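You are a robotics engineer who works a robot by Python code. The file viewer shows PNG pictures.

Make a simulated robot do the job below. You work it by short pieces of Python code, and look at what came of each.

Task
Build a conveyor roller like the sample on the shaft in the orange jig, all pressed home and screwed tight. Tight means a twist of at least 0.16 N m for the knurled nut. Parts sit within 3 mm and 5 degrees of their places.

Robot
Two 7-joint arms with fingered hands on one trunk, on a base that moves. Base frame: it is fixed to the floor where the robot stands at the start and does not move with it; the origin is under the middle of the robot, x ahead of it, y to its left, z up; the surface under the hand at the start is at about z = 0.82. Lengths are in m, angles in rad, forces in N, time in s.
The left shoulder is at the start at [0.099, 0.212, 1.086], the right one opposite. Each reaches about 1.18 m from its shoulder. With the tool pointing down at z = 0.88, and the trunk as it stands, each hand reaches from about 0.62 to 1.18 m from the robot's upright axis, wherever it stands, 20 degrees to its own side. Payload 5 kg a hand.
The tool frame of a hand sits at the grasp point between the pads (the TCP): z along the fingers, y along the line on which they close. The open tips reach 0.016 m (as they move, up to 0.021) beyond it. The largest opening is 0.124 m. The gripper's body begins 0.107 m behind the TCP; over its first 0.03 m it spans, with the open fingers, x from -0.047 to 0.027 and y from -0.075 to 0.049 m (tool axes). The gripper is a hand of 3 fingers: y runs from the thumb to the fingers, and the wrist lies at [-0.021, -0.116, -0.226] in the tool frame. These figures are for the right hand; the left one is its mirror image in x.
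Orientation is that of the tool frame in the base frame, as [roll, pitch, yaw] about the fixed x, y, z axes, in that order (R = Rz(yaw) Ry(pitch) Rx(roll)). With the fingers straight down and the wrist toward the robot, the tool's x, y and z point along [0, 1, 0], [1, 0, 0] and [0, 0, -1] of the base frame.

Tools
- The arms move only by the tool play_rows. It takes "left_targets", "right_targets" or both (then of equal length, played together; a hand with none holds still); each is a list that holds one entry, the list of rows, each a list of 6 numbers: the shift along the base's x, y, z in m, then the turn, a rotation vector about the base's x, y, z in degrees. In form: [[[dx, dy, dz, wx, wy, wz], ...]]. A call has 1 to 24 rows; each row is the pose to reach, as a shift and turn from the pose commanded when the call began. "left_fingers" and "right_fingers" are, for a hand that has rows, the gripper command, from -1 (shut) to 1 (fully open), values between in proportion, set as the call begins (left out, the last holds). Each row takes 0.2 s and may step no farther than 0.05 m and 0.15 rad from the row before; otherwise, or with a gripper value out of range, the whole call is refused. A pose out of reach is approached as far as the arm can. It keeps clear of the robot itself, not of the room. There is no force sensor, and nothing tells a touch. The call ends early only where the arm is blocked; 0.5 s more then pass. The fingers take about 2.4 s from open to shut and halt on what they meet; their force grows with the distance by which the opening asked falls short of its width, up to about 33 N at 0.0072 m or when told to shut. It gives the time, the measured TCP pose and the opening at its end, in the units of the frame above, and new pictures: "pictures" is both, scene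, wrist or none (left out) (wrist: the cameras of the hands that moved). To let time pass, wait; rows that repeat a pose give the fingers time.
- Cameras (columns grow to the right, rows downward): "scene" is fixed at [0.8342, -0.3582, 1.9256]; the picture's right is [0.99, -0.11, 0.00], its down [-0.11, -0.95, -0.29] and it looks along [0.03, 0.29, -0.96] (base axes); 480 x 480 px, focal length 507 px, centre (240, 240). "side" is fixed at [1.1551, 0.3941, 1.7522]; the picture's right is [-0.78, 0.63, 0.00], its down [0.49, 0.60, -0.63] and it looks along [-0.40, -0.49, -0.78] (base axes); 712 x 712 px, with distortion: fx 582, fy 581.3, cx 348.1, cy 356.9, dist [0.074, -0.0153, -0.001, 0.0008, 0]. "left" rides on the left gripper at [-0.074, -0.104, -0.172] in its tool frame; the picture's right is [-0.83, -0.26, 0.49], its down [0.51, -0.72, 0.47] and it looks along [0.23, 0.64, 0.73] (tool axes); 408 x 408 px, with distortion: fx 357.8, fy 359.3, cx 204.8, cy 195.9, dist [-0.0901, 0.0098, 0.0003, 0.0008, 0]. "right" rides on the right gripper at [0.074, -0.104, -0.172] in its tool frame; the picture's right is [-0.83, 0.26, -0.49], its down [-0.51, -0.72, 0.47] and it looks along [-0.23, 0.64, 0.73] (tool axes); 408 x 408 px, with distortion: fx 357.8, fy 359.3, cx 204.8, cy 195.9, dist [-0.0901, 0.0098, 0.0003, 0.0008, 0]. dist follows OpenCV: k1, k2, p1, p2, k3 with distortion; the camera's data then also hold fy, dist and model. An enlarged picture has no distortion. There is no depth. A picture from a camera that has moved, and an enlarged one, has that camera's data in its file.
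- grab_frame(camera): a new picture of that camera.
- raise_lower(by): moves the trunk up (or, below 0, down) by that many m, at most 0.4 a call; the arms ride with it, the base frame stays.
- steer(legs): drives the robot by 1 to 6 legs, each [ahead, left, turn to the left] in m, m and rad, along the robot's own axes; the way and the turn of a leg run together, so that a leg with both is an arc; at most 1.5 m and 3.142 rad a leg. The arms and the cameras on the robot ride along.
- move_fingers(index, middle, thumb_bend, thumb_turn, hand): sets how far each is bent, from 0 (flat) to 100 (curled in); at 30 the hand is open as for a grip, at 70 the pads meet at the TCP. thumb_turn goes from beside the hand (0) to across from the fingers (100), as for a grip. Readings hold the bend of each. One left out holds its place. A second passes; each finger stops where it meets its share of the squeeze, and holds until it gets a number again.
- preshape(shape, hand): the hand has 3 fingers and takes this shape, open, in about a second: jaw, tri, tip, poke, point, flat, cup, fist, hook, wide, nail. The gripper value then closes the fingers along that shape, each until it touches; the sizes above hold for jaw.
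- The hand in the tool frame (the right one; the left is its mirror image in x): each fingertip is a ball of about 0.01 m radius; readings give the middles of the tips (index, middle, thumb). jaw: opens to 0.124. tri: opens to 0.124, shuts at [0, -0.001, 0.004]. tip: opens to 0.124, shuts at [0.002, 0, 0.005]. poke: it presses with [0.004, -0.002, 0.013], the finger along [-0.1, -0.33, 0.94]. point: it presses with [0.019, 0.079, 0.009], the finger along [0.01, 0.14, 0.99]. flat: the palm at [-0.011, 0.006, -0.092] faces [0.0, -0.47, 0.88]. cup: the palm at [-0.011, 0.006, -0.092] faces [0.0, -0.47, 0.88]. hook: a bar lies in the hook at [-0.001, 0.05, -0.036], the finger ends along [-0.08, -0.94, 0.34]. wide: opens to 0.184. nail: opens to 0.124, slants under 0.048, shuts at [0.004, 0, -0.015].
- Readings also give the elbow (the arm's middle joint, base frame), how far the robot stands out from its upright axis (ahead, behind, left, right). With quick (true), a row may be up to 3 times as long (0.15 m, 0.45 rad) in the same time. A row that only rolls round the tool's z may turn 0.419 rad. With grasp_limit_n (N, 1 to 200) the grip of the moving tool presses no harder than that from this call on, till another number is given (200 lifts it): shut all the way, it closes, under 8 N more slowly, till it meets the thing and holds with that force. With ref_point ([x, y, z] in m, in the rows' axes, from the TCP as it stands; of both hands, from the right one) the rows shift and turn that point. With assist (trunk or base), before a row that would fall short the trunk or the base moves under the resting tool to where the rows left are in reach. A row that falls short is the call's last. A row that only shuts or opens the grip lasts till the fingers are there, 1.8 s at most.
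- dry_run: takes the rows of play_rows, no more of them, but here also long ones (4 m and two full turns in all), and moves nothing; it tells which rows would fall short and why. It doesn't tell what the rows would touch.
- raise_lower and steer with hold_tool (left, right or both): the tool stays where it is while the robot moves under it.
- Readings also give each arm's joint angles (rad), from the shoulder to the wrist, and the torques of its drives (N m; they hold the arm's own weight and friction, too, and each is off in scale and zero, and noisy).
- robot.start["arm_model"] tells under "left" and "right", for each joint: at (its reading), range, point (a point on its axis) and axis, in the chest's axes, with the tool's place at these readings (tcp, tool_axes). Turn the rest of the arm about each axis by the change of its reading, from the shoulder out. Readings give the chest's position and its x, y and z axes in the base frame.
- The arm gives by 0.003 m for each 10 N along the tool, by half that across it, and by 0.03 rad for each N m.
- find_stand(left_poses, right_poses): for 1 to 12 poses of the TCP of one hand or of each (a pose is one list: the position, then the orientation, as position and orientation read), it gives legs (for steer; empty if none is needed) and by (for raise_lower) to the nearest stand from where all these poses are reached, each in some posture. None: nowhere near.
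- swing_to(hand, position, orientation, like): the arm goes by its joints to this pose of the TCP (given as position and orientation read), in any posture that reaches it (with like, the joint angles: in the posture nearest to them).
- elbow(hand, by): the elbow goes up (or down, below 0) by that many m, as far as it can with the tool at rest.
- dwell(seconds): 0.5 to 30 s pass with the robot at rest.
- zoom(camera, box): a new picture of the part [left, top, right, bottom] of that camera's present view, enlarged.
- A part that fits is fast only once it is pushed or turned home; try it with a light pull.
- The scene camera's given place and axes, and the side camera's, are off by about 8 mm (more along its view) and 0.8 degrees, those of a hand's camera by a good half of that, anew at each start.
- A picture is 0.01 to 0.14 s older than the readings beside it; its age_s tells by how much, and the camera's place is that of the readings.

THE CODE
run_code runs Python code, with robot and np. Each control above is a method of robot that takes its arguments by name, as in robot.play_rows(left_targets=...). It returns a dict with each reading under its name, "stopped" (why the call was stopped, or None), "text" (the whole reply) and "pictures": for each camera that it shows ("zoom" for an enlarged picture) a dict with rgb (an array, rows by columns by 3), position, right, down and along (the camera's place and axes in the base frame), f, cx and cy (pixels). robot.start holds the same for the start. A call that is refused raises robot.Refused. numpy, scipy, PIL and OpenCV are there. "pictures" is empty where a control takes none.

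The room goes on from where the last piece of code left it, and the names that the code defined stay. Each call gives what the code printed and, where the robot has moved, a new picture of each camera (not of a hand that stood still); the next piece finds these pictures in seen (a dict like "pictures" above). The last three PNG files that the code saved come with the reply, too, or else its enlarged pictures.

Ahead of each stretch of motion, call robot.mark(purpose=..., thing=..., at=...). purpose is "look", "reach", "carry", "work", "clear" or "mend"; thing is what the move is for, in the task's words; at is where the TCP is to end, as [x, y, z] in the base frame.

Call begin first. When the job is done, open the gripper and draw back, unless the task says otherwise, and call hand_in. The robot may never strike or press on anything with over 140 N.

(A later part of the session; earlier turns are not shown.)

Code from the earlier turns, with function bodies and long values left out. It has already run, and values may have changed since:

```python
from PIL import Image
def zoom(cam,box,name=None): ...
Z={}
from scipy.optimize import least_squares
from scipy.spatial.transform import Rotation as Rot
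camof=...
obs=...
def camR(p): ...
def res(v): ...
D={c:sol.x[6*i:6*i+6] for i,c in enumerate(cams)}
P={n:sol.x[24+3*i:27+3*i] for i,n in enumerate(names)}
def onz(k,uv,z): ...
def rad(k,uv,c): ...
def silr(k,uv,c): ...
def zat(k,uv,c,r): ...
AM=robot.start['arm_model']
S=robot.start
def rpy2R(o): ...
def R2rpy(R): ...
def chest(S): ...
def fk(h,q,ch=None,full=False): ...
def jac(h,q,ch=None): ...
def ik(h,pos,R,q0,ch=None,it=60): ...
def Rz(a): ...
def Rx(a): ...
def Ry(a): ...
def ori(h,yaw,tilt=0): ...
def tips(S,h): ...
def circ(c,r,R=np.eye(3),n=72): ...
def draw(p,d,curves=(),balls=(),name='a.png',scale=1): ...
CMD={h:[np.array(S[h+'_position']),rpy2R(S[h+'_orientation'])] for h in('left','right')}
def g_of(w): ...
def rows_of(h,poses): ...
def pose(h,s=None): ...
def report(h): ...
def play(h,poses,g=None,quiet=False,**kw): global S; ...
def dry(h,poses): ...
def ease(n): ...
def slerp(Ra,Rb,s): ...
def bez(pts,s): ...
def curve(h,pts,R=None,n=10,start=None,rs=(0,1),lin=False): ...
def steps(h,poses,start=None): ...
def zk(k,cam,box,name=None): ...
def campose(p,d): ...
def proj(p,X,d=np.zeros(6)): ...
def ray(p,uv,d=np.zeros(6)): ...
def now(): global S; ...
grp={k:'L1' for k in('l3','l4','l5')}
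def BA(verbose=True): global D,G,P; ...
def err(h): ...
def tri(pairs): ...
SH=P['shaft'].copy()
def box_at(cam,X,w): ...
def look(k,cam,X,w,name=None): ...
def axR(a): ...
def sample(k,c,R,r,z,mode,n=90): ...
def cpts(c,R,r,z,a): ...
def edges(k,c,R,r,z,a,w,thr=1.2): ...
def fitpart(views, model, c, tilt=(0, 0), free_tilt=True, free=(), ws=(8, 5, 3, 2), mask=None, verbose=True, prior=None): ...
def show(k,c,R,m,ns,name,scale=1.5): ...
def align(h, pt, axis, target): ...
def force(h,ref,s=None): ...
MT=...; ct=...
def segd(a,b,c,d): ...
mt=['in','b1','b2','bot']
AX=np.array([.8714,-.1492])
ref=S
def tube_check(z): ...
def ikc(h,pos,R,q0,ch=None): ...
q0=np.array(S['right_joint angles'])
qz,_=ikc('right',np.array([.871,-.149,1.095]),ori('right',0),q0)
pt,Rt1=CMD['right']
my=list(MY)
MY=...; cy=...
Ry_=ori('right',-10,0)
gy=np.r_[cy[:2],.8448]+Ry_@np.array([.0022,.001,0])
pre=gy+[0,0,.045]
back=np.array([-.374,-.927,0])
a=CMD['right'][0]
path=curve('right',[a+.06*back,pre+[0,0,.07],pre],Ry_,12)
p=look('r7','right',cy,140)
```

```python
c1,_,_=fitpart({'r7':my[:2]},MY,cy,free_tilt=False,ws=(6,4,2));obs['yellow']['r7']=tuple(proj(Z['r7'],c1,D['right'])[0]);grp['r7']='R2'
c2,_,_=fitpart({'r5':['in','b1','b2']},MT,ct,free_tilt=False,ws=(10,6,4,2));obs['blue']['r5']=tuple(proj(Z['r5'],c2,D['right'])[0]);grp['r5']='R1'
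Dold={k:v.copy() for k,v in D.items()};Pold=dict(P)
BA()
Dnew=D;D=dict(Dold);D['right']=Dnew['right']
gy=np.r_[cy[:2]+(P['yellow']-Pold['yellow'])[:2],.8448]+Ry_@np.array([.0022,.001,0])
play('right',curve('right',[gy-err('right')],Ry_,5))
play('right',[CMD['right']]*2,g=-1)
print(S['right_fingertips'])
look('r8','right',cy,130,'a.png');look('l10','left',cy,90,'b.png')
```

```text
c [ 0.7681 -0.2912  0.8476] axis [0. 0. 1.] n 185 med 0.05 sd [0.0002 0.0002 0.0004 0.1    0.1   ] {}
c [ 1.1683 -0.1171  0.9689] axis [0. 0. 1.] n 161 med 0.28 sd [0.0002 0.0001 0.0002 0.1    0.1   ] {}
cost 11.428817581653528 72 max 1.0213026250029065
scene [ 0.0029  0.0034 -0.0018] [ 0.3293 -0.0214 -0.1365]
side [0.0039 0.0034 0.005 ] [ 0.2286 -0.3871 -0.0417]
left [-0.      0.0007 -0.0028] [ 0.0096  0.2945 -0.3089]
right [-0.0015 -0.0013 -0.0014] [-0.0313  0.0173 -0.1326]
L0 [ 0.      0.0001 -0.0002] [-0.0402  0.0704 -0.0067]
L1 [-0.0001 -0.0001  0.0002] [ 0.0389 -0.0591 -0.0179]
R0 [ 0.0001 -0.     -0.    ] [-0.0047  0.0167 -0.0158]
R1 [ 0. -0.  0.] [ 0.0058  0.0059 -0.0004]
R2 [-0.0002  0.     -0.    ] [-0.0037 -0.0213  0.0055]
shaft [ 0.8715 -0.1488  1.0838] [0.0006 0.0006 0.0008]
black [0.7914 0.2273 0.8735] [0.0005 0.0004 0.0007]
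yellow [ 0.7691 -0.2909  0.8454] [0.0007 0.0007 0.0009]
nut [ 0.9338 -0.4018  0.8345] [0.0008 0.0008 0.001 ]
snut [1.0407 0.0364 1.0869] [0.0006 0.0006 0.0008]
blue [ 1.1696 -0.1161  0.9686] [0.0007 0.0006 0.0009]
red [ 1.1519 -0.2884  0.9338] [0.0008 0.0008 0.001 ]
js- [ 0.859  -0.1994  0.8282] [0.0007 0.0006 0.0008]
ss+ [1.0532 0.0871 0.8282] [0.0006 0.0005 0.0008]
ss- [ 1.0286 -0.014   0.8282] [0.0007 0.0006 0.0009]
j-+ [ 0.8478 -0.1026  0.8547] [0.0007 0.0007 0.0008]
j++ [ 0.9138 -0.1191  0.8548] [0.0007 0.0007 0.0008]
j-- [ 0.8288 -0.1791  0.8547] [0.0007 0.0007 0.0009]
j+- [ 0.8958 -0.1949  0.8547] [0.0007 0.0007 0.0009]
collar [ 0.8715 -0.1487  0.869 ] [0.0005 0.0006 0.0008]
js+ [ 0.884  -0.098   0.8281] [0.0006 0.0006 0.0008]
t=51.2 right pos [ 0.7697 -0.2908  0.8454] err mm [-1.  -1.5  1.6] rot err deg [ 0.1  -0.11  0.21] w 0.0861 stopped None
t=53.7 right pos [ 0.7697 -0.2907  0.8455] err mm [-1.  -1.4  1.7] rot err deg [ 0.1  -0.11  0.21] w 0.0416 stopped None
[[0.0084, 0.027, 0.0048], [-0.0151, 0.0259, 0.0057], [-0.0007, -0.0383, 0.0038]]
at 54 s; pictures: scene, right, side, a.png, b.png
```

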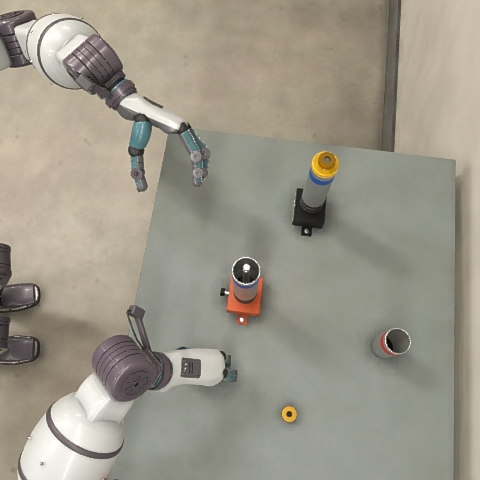

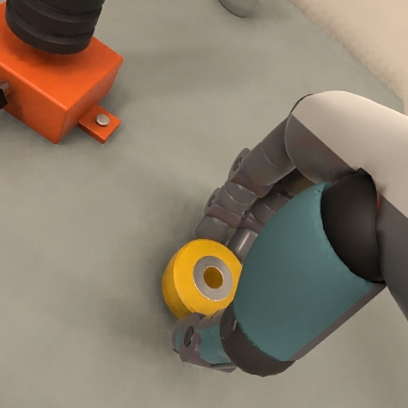

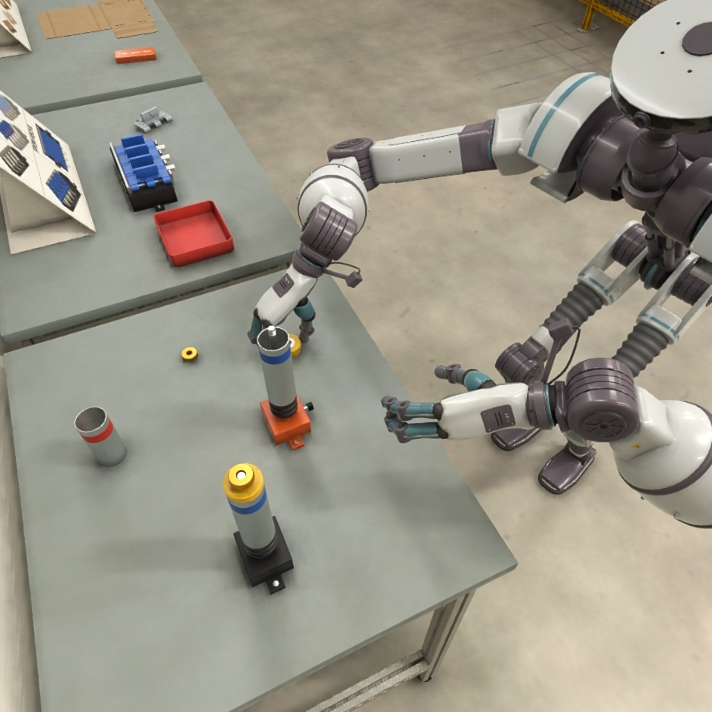

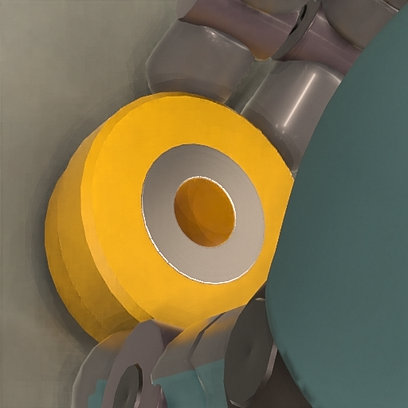

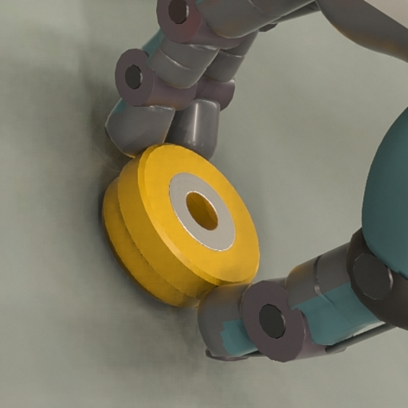

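```python
c,R,_=fitpart({'r8':my[:2],'l10':my[:2]},MY,cy+[-.003,0,0],ws=(16,10,6,4,2))
p,Rm=pose('right');print('in tool',Rm.T@(c-p))
py,Ry1=align('right',c,np.array([0,0,1.]),np.r_[SH[:2],SH[2]+.025+.009])
p0=CMD['right'][0]
path=curve('right',[p0+[0,0,.22],[.79,-.26,1.18],py+[0,0,.05],py],Ry1,16);steps('right',path)
for q in path: print(q[0],np.linalg.norm(q[0][:2]-AX).round(3))
r=dry('right',path)
if 'every row' in r['text']:
    robot.mark(purpose='carry',thing='yellow end cap',at=[float(py[0]),float(py[1]),1.072])
    play('right',path+[path[-1]])
    print(S['right_fingertips'],S['right_joint angles'])
    X=np.r_[AX,1.1]
    look('r8','right',X+[0,0,.015],130,'a.png');look('s14','side',X,118,'b.png');look('l10','left',X,90,'c.png')
```

```text
c [ 0.7675 -0.2927  0.8431] axis [-0.0348  0.0382  0.9987] n 226 med 0.55 sd [0.0001 0.0001 0.0002 0.0073 0.0081] {}
in tool [-0.0024 -0.0018  0.0024]
max step 0.037 0.0
[ 0.7707 -0.2892  0.8546] 0.173
[ 0.7708 -0.2891  0.8711] 0.172
[ 0.7711 -0.2886  0.8929] 0.172
[ 0.7718 -0.2876  0.9193] 0.171
[ 0.7731 -0.2857  0.9498] 0.168
[ 0.7754 -0.2823  0.9833] 0.164
[ 0.7793 -0.2768  1.0186] 0.157
[ 0.7853 -0.2683  1.0541] 0.147
[ 0.7942 -0.2558  1.0878] 0.132
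[ 0.8066 -0.2387  1.1168] 0.11
[ 0.822  -0.2173  1.1375] 0.084
[ 0.8389 -0.1941  1.1479] 0.055
[ 0.8545 -0.1729  1.1481] 0.029
[ 0.8665 -0.1565  1.1406] 0.009
[ 0.8731 -0.1475  1.1288] 0.002
[ 0.8746 -0.1455  1.1183] 0.005
every row is in reach
right fingertips at the last pose, as now bent (base frame): [[0.903, -0.143, 1.114], [0.898, -0.166, 1.114], [0.837, -0.139, 1.115]]
t=57.4 right pos [ 0.8742 -0.1457  1.1183] err mm [-0.4 -0.2 -0. ] rot err deg [0.12 0.01 0.21] w 0.0344 stopped None
[[0.0093, 0.027, 0.0054], [-0.0169, 0.024, 0.0052], [0.001, -0.0346, 0.0035]] [2.262, 0.583, -1.096, 1.543, -2.121, 1.747, -2.194]
at 57 s; pictures: scene, right, side, a.png, b.png, c.png
```

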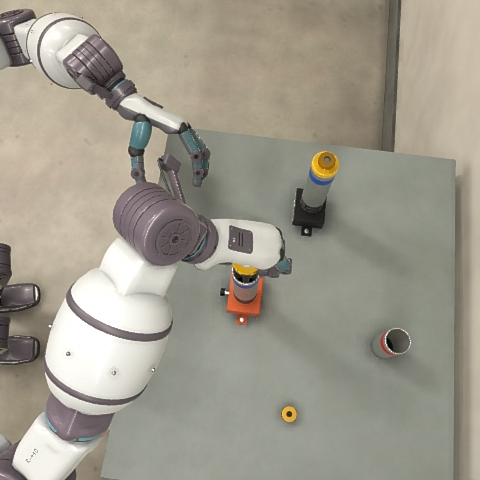

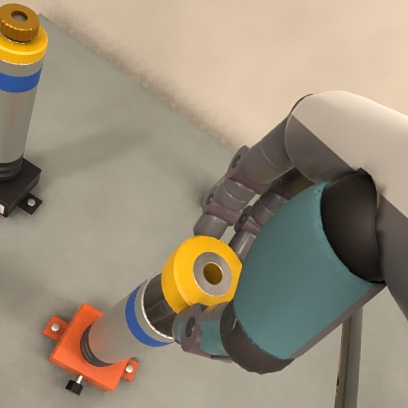

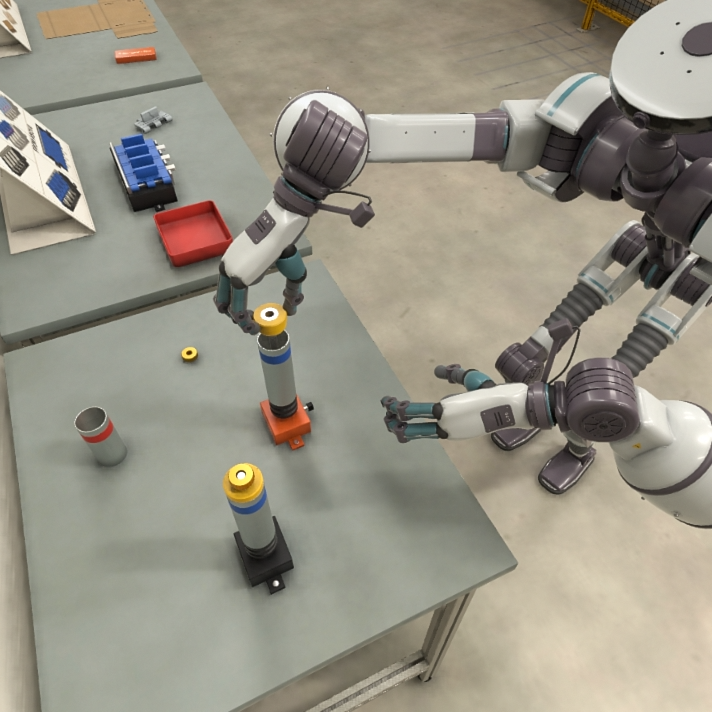

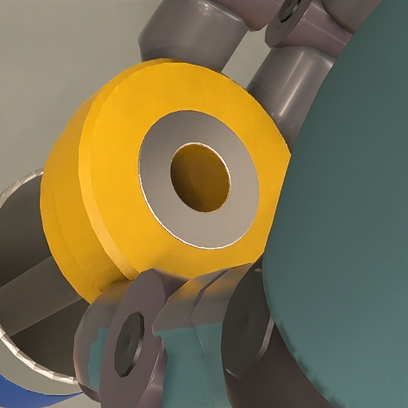

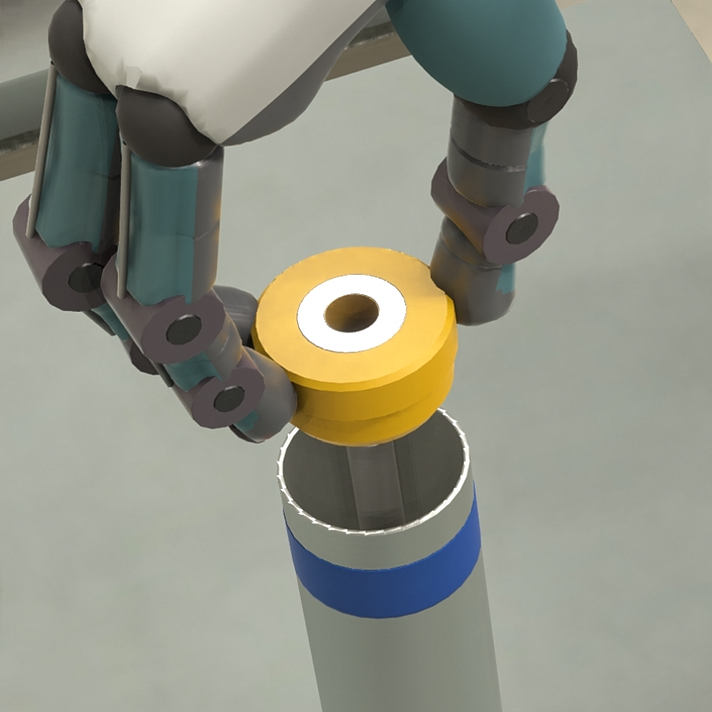

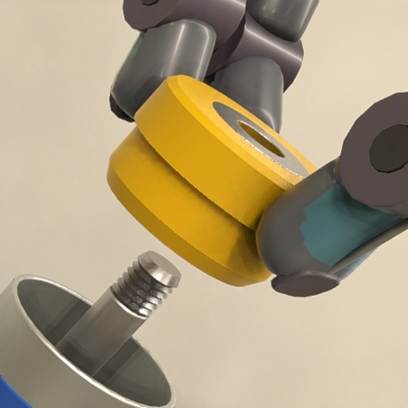

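```python
def reg(k,circles,ws=(12,8,4,2)):
    # shift the picture's centre so that known circles (centre, r, mode) fall on their edges
    tot=np.zeros(2)
    for w in ws:
        A=[];b=[]
        for c,r,mode in circles:
            a=sample(k,c,np.eye(3),r,0,mode);a,q,nn=edges(k,c,np.eye(3),r,0,a,w)
            if len(a):A.append(nn);b.append(((q-proj(Z[k],cpts(c,np.eye(3),r,0,a),D[camof[k]]))*nn).sum(1))
        A=np.vstack(A);b=np.concatenate(b);x=least_squares(lambda x:A@x-b,[0,0],loss='cauchy',f_scale=max(.7,w/4)).x
        Z[k]['cx']+=x[0];Z[k]['cy']+=x[1];tot+=x
    print('reg',k,tot.round(1))
cS,_,mS=fitpart({'s2':['t'],'c1':['t'],'s13':['t']},{'t':[.0048,0,'all']},SH,free_tilt=False,free=[('t',0)],ws=(3,2))
rS=mS['t'][0]
print(proj(Z['l10'],cS,D['left']))
look('c12','scene',X,80)
cT,RT,_=fitpart({'s14':mt[:3],'c12':mt[:3]},MT,np.r_[AX,1.0592],free_tilt=False,ws=(6,4,2))
u=proj(Z['l10'],cS,D['left'])[0];Z['l10']['cx']+=161-u[0];Z['l10']['cy']+=264-u[1]
reg('l10',[(cS,rS,'all'),(cT,.0235,'all')],ws=(4,3,2))
MY.update({'ch':[.025,-.0018,'front'],'fl':[.025,-.012,'front'],'sp':[.023,-.0215,'front'],'bot':[.0205,-.025,'front']})
c0=tri([('s14',(352,313)),('l10',(262,139))])
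c,R,m=fitpart({'s14':['hole','steel','ch','fl'],'l10':['steel','ch','fl','sp']},MY,c0,free=[('ch',1),('fl',1),('sp',1)],ws=(8,6,4,2))
show('s14',c,R,m,['hole','steel','ch','fl','sp','bot'],'a.png',1);show('l10',c,R,m,['hole','steel','ch','fl','sp','bot'],'b.png')
print('bottom',c-.025*R[:,2],'shaft',cS)
c3,R3,_=fitpart({'r8':['hole','steel','ch']},m,c,ws=(12,8,6,4,2));show('r8',c,R,m,['hole','steel','ch','fl','sp'],'c.png')
```

```text
c [ 0.8716 -0.1491  1.0842] axis [0. 0. 1.] n 276 med 0.24 sd [0.     0.0001 0.0001 0.1    0.1   ] {('t', 0): np.float64(0.005)}
[[163.8931 260.1076]]
c [ 0.8713 -0.149   1.0592] axis [0. 0. 1.] n 264 med 0.46 sd [0.0001 0.     0.0001 0.1    0.1   ] {}
reg l10 [ 3.3 -0.1]
tri [ 0.8727 -0.1453  1.1192] miss mm [np.float64(0.21), np.float64(0.21)]
c [ 0.8729 -0.1453  1.1192] axis [-0.0041 -0.021   0.9998] n 428 med 0.26 sd [0.0001 0.     0.     0.0023 0.002 ] {('ch', 1): np.float64(-0.0015), ('fl', 1): np.float64(-0.0119), ('sp', 1): np.float64(-0.0221)}
bottom [ 0.873  -0.1448  1.0942] shaft [ 0.8716 -0.1491  1.0842]
c [ 0.8734 -0.1456  1.1197] axis [-0.0042 -0.0216  0.9998] n 204 med 0.21 sd [0.0002 0.0002 0.0004 0.0059 0.0054] {}
at 57 s; pictures: a.png, b.png, c.png
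```

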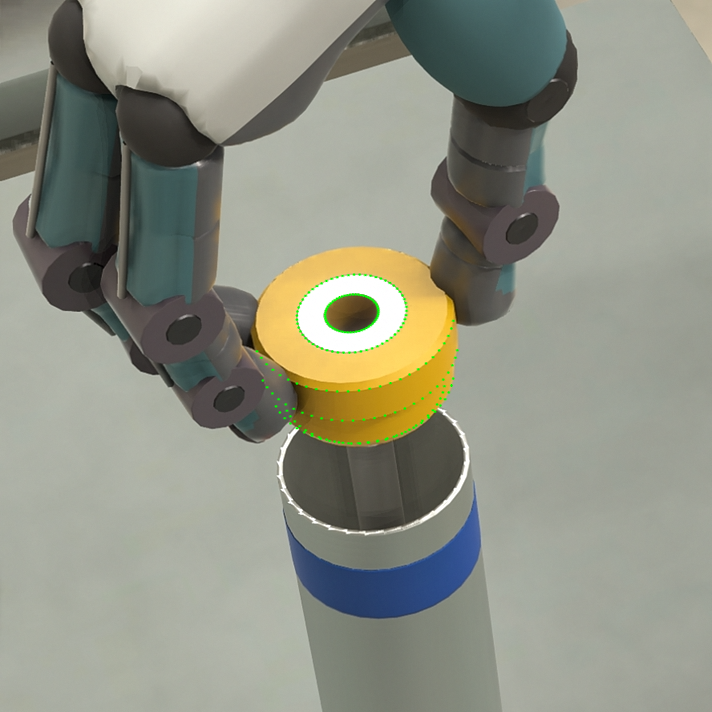

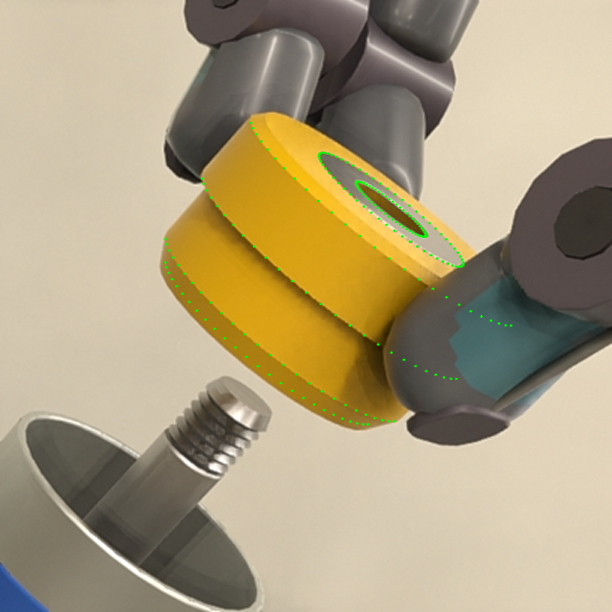

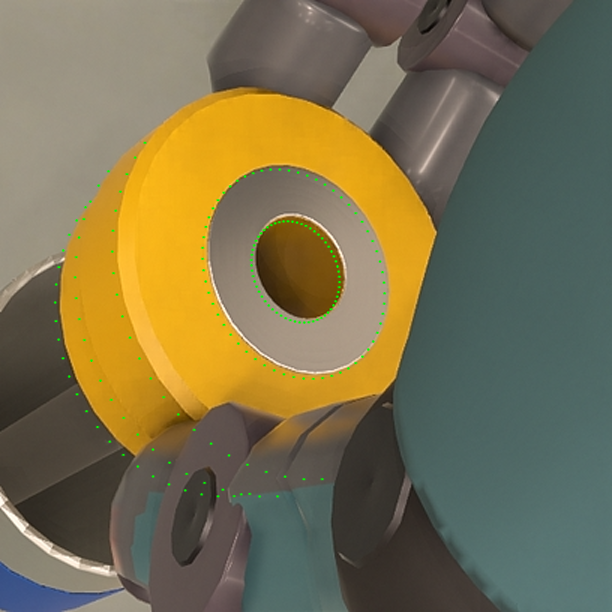

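```python
MY=m;SH=cS.copy()
py,Ry1=align('right',c-.025*R[:,2],R[:,2],SH+[0,0,.004]);ref=S
play('right',curve('right',[py],Ry1,3,lin=True)+[(py-[0,0,z],Ry1) for z in(.002,.005,.008,.010)])
print(force('right',ref),S['right_fingertips'])
def ycheck(z):
    look('r8','right',np.r_[AX,z],130,'a.png');look('s14','side',np.r_[AX,1.09],118,'b.png');look('l10','left',np.r_[AX,1.08],90,'c.png')
    reg('l10',[(cT-[0,0,.0137],.025,'front'),(cT-[0,0,.0338],.025,'front')],ws=(8,4,2))
    c,R,_=fitpart({'s14':['hole','steel','ch','fl'],'l10':['steel','ch','fl']},MY,np.r_[AX,z],ws=(12,8,6,4,2));print('bottom',c-.025*R[:,2]);return c,R
c,R=ycheck(1.1035)
```

```text
t=59.2 right pos [ 0.8725 -0.1511  1.1032] err mm [-0.7 -1.8  0.8] rot err deg [ 0.22 -0.21  0.16] w 0.0344 stopped None
[-0.8 -0.7 -0.4] [[0.0093, 0.027, 0.0054], [-0.0169, 0.024, 0.0052], [0.001, -0.0346, 0.0035]]
reg l10 [-1.   4.7]
c [ 0.8712 -0.1495  1.1038] axis [-0.0061 -0.0036  1.    ] n 391 med 0.45 sd [0.0001 0.     0.     0.002  0.0024] {}
bottom [ 0.8713 -0.1494  1.0788]
at 59 s; pictures: scene, right, side, a.png, b.png, c.png
```

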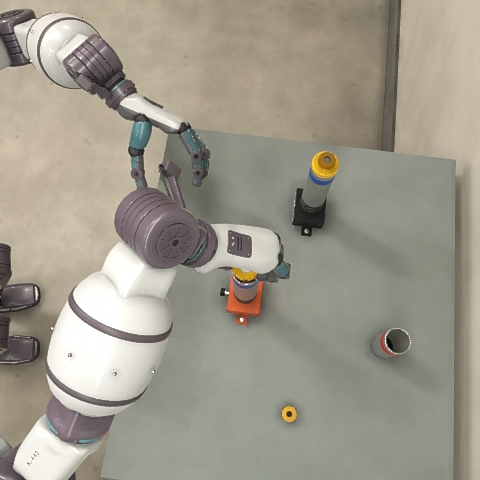

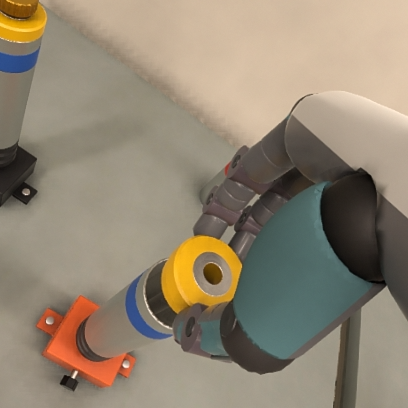

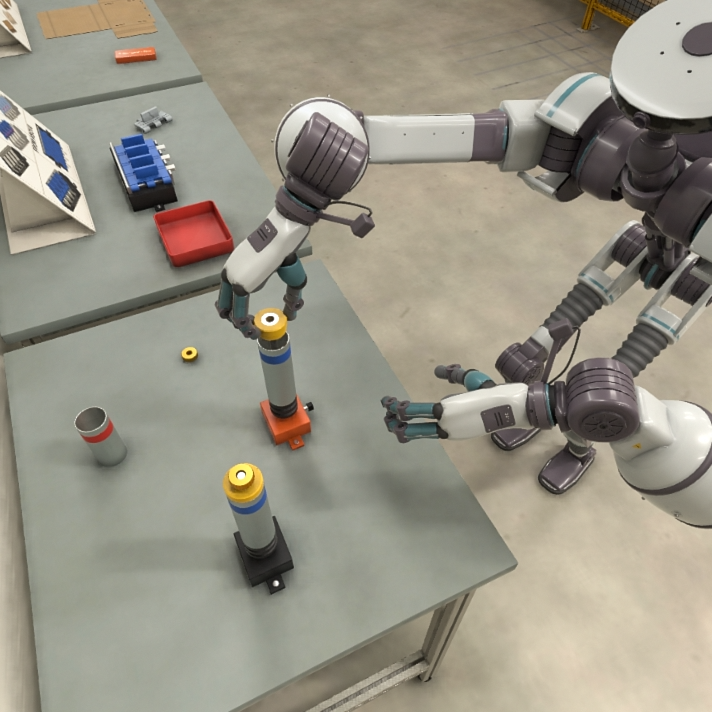

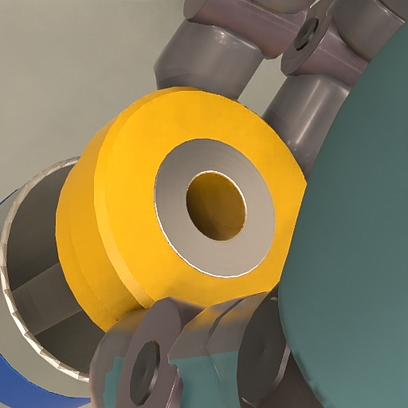

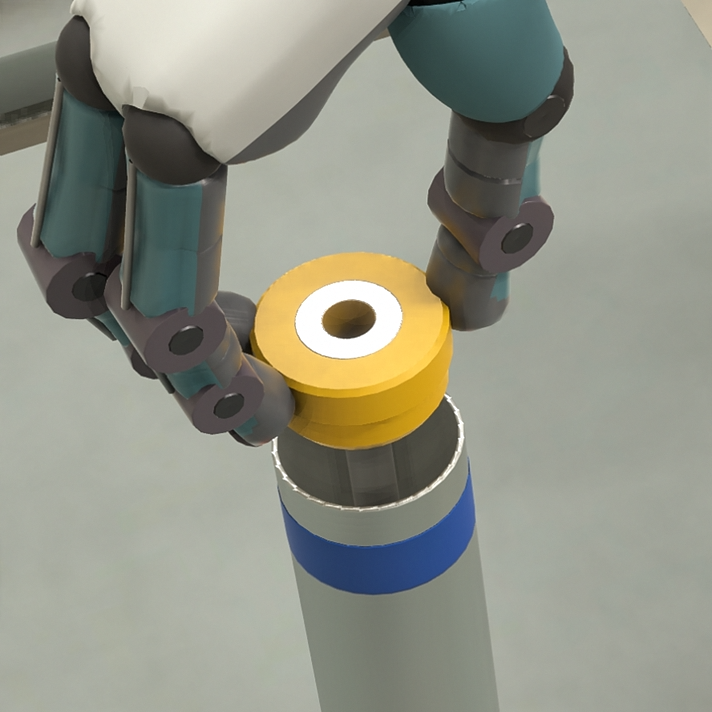

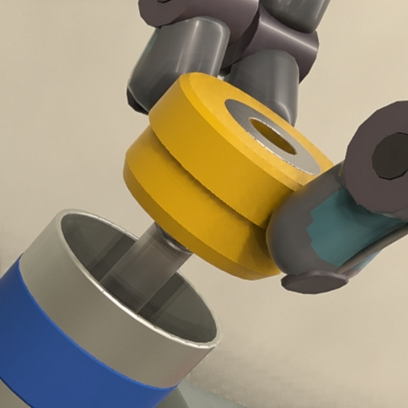

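```python
py,Ry1=CMD['right'];py=py+[.0002,.0003,0];ref=S
robot.mark(purpose='work',thing='yellow end cap',at=[.8725,-.151,1.0705])
play('right',[(py-[0,0,z],Ry1) for z in(.005,.011,.017,.022,.026,.030,.033,.036,.039,.041)])
print(force('right',ref),S['right_fingertips'])
c,R=ycheck(1.074)
```

```text
t=61.6 right pos [ 0.873  -0.1503  1.0694] err mm [-0.4 -1.3  8. ] rot err deg [ 0.2  -0.33  0.16] w 0.0353 stopped None
[ -3.2   2.3 -13.3] [[0.0081, 0.0276, 0.0046], [-0.0149, 0.0247, 0.0035], [0.001, -0.0346, 0.0035]]
reg l10 [1.6 7.3]
c [ 0.8715 -0.1484  1.0721] axis [-0.0203  0.0183  0.9996] n 307 med 0.42 sd [0.0001 0.0001 0.0001 0.0033 0.0042] {}
bottom [ 0.872  -0.1489  1.0471]
at 62 s; pictures: scene, right, side, a.png, b.png, c.png
```

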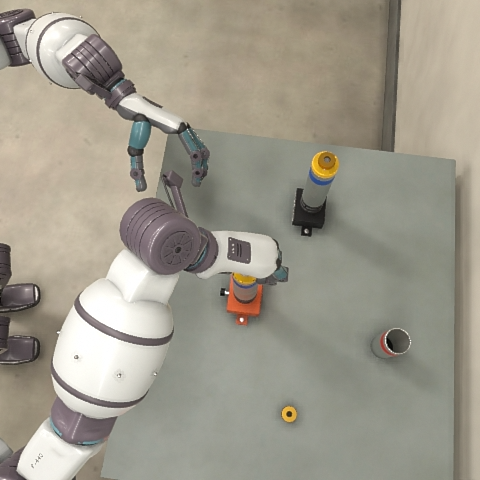

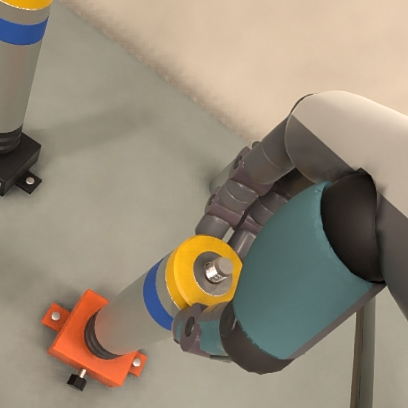

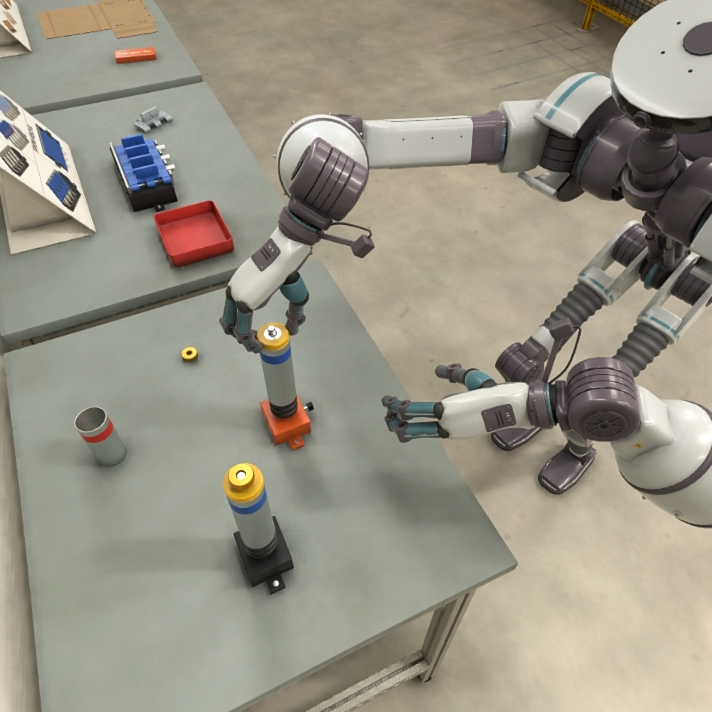

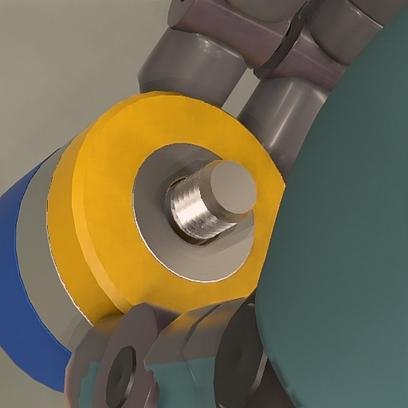

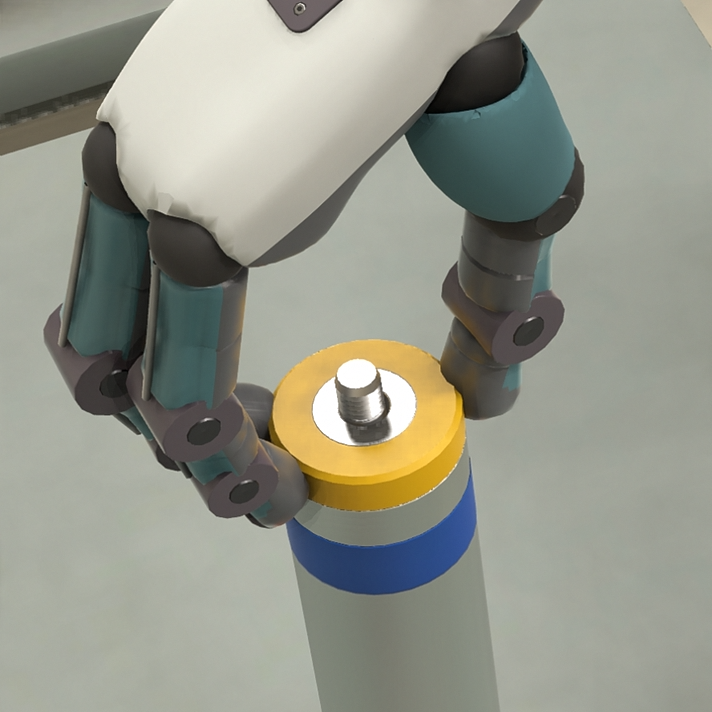

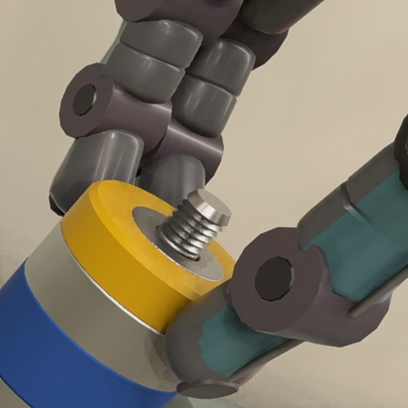

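```python
py,Ry1=CMD['right']
play('right',[(py-[0,0,z],Ry1) for z in(.002,.004)]);print(force('right',ref),S['right_fingertips'])
c,R=ycheck(1.0715);Image.fromarray(Z['s14']['rgb']).save('d.png')
if np.linalg.norm(pose('right')[0][2]-1.0694)<.003:
    py,Ry1=CMD['right']
    play('right',[(py+[0,0,z],Ry1) for z in(.005,.010,.014,.017)]);print(force('right',ref),S['right_fingertips'])
    look('s15','side',np.r_[AX,.98],140,'a.png');look('l11','left',np.r_[AX,1.07],90,'b.png');look('l12','left',np.r_[AX,.885],80,'c.png')
    c,R,_=fitpart({'s15':['hole','steel','ch','fl']},MY,np.r_[AX,1.074],free_tilt=False,ws=(8,6,4,2),prior=lambda y:(y[:2]-AX)/.00002)
    fitpart({'s15':['b1','b2','bot']},MT,np.r_[AX,1.062],free_tilt=False,ws=(8,6,4,2),prior=lambda y:(y[:2]-AX)/.00002)
```

```text
t=62.3 right pos [ 0.8727 -0.1505  1.069 ] err mm [-0.7 -1.5 11.6] rot err deg [ 0.32 -0.64  0.17] w 0.0353 stopped None
[ -4.5   3.  -19. ] [[0.0092, 0.0275, 0.0058], [-0.0149, 0.0247, 0.0035], [0.001, -0.0346, 0.0035]]
reg l10 [-7.3 -2.9]
c [ 0.8711 -0.1487  1.0717] axis [-0.0036  0.0063  1.    ] n 348 med 0.39 sd [0.0001 0.0001 0.     0.0022 0.0026] {}
bottom [ 0.8712 -0.1488  1.0467]
t=63.5 right pos [ 0.8742 -0.149   1.0729] err mm [ 0.8  0.  -1.5] rot err deg [ 0.12 -0.08  0.27] w 0.0339 stopped None
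[0.  0.2 4.5] [[0.0092, 0.0275, 0.0058], [-0.0148, 0.0242, 0.0044], [0.001, -0.0346, 0.0035]]
c [ 0.872  -0.1492  1.0726] axis [0. 0. 1.] n 231 med 0.53 sd [0.0001 0.     0.0001 0.1    0.1   ] {}
c [ 0.8717 -0.1492  1.06  ] axis [0. 0. 1.] n 121 med 0.25 sd [0.0001 0.     0.0001 0.1    0.1   ] {}
at 63 s; pictures: scene, side, a.png, b.png, c.png
```

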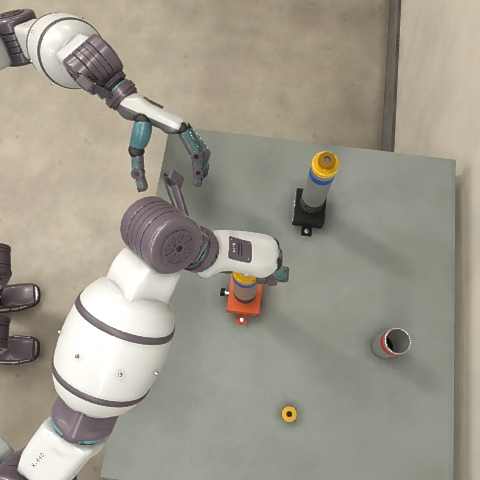

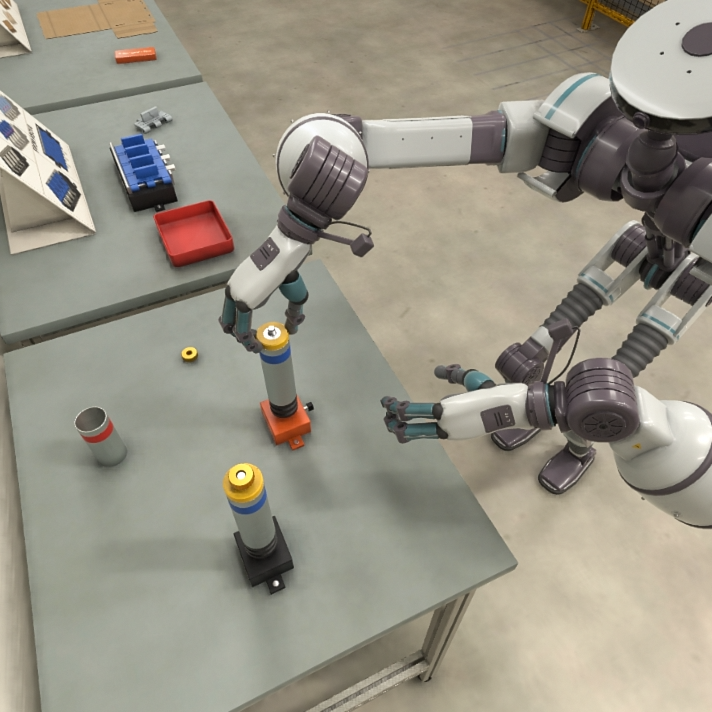

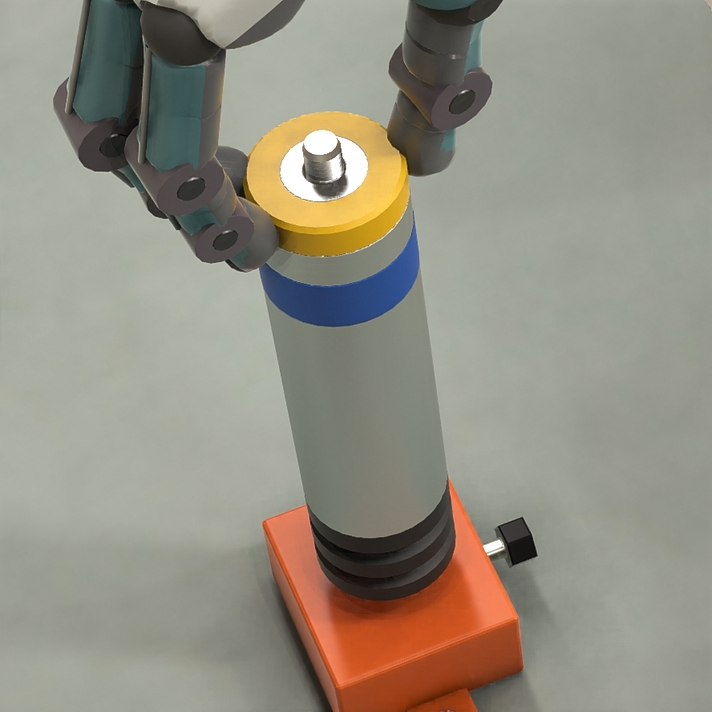

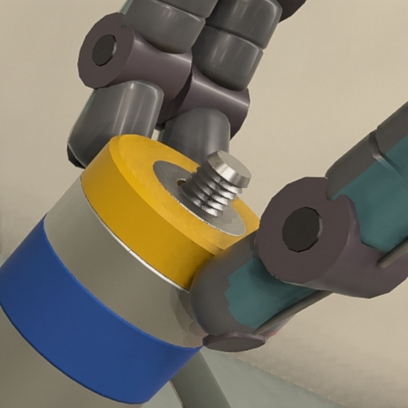

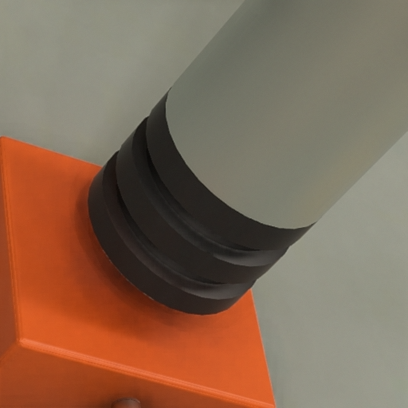

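```python
cn=P['nut'].copy()
look('l13','left',cn,68,'a.png');look('c13','scene',cn,80);look('s16','side',cn,100)
MN={'hole':[.0063,0,'all'],'top':[.015,0,'all']}
cn,_,MN=fitpart({'s7':list(MN),'c13':list(MN),'r2':list(MN),'s16':list(MN)},MN,cn,free_tilt=False,free=[('hole',0),('top',0)],ws=(4,3,2))
qz=np.array(S['right_joint angles'])
for cp,pitch in(([.082,0,1.098],36),([.08,0,1.2],28),([.06,0,1.3],15),([.02,0,1.38],0)):
    ch=(np.array(cp),Ry(pitch));print(cp)
    for sg in(1,-1):
        q=qz
        for yaw in range(0,301,10):
            q2,e=ikc('right',np.array([.871,-.149,1.09]),ori('right',sg*yaw),q,ch)
            if e>.001:break
            q=q2
        print('   to',sg*(yaw-10),q.round(2),fk('right',q,ch,full=True)[2][3].round(2))
print(S['text'][-420:])
for yaws in([30,-40,-100],[30,-60,-140],[30,-60,-120,-180,-240]):
    print(yaws,robot.find_stand(right_poses=[[.871,-.149,1.09]+R2rpy(ori('right',y)).tolist() for y in yaws])['text'])
```

```text
c [ 0.9339 -0.4019  0.8345] axis [0. 0. 1.] n 719 med 0.26 sd [0.  0.  0.  0.1 0.1] {('hole', 0): np.float64(0.0063), ('top', 0): np.float64(0.015)}
[0.082, 0, 1.098]
   to 30 [ 2.31  0.71 -1.24  1.51 -1.69  1.35 -2.86] [ 0.48 -0.5   1.14]
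   to -120 [ 2.8   0.08 -2.42  0.89 -0.99  2.01 -0.62] [ 0.51 -0.23  1.33]
[0.08, 0, 1.2]
   to 30 [ 2.15  0.77 -1.45  1.59 -1.7   1.14 -2.81] [ 0.46 -0.52  1.23]
   to -140 [ 2.5   0.09 -2.41  0.83 -0.86  2.01 -0.26] [ 0.54 -0.23  1.37]
[0.06, 0, 1.3]
   to 30 [ 1.83  0.77 -1.52  1.57 -1.77  1.   -2.81] [ 0.45 -0.52  1.3 ]
   to -170 [ 2.07  0.02 -2.57  0.52 -0.52  2.01  0.09] [ 0.55 -0.2   1.38]
[0.02, 0, 1.38]
   to 30 [ 1.51  0.7  -1.6   1.42 -1.77  0.86 -2.87] [ 0.43 -0.49  1.35]
   to -140 [ 1.58 -0.06 -2.19  0.28 -1.23  2.01 -0.45] [ 0.52 -0.15  1.36]
_joint torques: [46.9, 0.25, 19.31, 0.35, -1.1, -1.31, 0.25]
right_elbow: [0.5067, -0.4579, 1.1051]
right joints allow a turn about the tool's z of: [1.92, -0.698]
trunk travel left (down, up): [-0.275, 0.288]
robot x, y, heading: [-0.0001, -0.0012, 0.0]
stands out: [0.945, 0.297, 0.634, 0.554]
chest position: [0.0839, -0.0004, 1.0988]
chest axes: [[0.8073, 0.0001, -0.5901], [0.0, 1.0, 0.0001], [0.5901, 0.0, 0.8073]]
[30, -40, -100] legs: [[0.075, 0.075, 0.0]]
by: 0.0
[30, -60, -140] legs: [[0.15, 0.0, 0.0]]
by: 0.0
[30, -60, -120, -180, -240] legs: [[0.225, -0.075, 0.0]]
by: 0.0
at 63 s; pictures: scene, side, a.png
```

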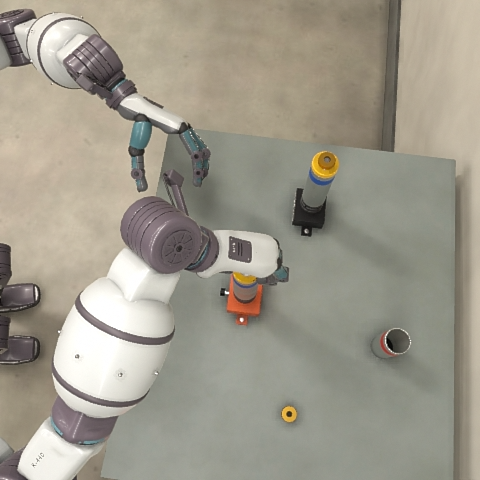

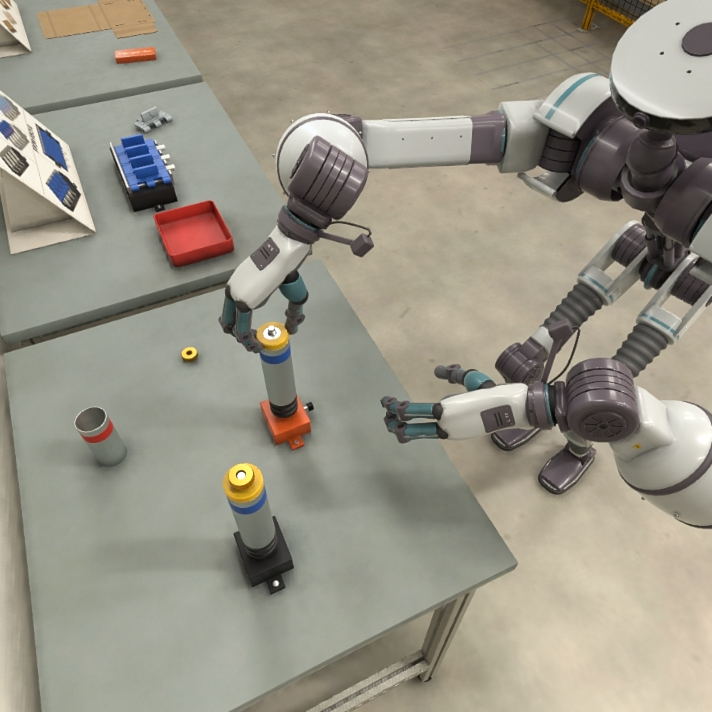

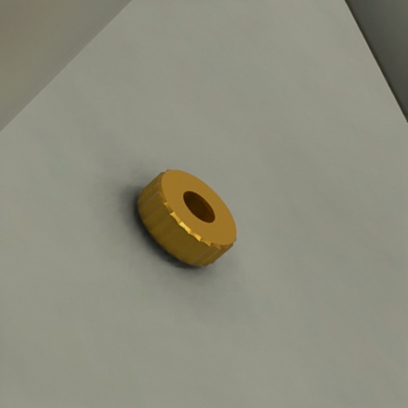

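```python
py,Ry1=CMD['right']
a=py-[0,0,.003]
robot.mark(purpose='clear',thing='yellow end cap',at=(a+[0,0,.04]).tolist())
play('right',[(py-[0,0,.003],Ry1)],quiet=True)
play('right',[(a,Ry1)]+[(a+[0,0,z],Ry1) for z in(.002,.01,.024,.04)],g=g_of(.066))
Rn=ori('right',-5,0)
gn=np.r_[cn[:2],.8365]+Rn@np.array([.0024,.001,0]);pre=gn+[0,0,.035]
a=CMD['right'][0]
path=curve('right',[a+[.01,-.08,.03],pre+[0,.01,.17],pre],Rn,13);steps('right',path)
r=dry('right',path+[(gn,Rn)])
if 'every row' in r['text']:
    robot.mark(purpose='reach',thing='knurled nut',at=gn.tolist())
    play('right',path)
    print(S['right_joint angles'],S['right_fingertips'])
    p=look('s17','side',cn+[0,0,.02],118);draw(p,D['side'],[circ(cn,.015)],balls=tips(S,'right'),name='a.png')
    p=look('r9','right',cn,120);draw(p,D['right'],[circ(cn,.015),circ(cn,.0063)],balls=tips(S,'right'),name='b.png',scale=1.5)
    p=look('l14','left',np.r_[AX,1.07],80,'c.png')
```

```text
t=66.7 right pos [ 0.8741 -0.1493  1.1125] err mm [ 0.7 -0.3  1.1] rot err deg [ 0.19 -0.02  0.27] w 0.0659 stopped None
max step 0.0424 0.009654280003025713
every row is in reach
right fingertips at the last pose, as now bent (base frame): [[0.978, -0.394, 0.832], [0.976, -0.419, 0.832], [0.892, -0.396, 0.833]]
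t=69.7 right pos [ 0.9344 -0.4007  0.8722] err mm [-0.7 -1.1  0.7] rot err deg [ 0.16 -0.11 -0.15] w 0.0659 stopped None
[1.92, 0.906, -1.101, 1.419, -2.115, 1.223, -2.58] [[0.0087, 0.0414, 0.0051], [-0.0161, 0.0417, 0.0046], [-0.0002, -0.0439, 0.0047]]
at 70 s; pictures: scene, right, side, a.png, b.png, c.png
```

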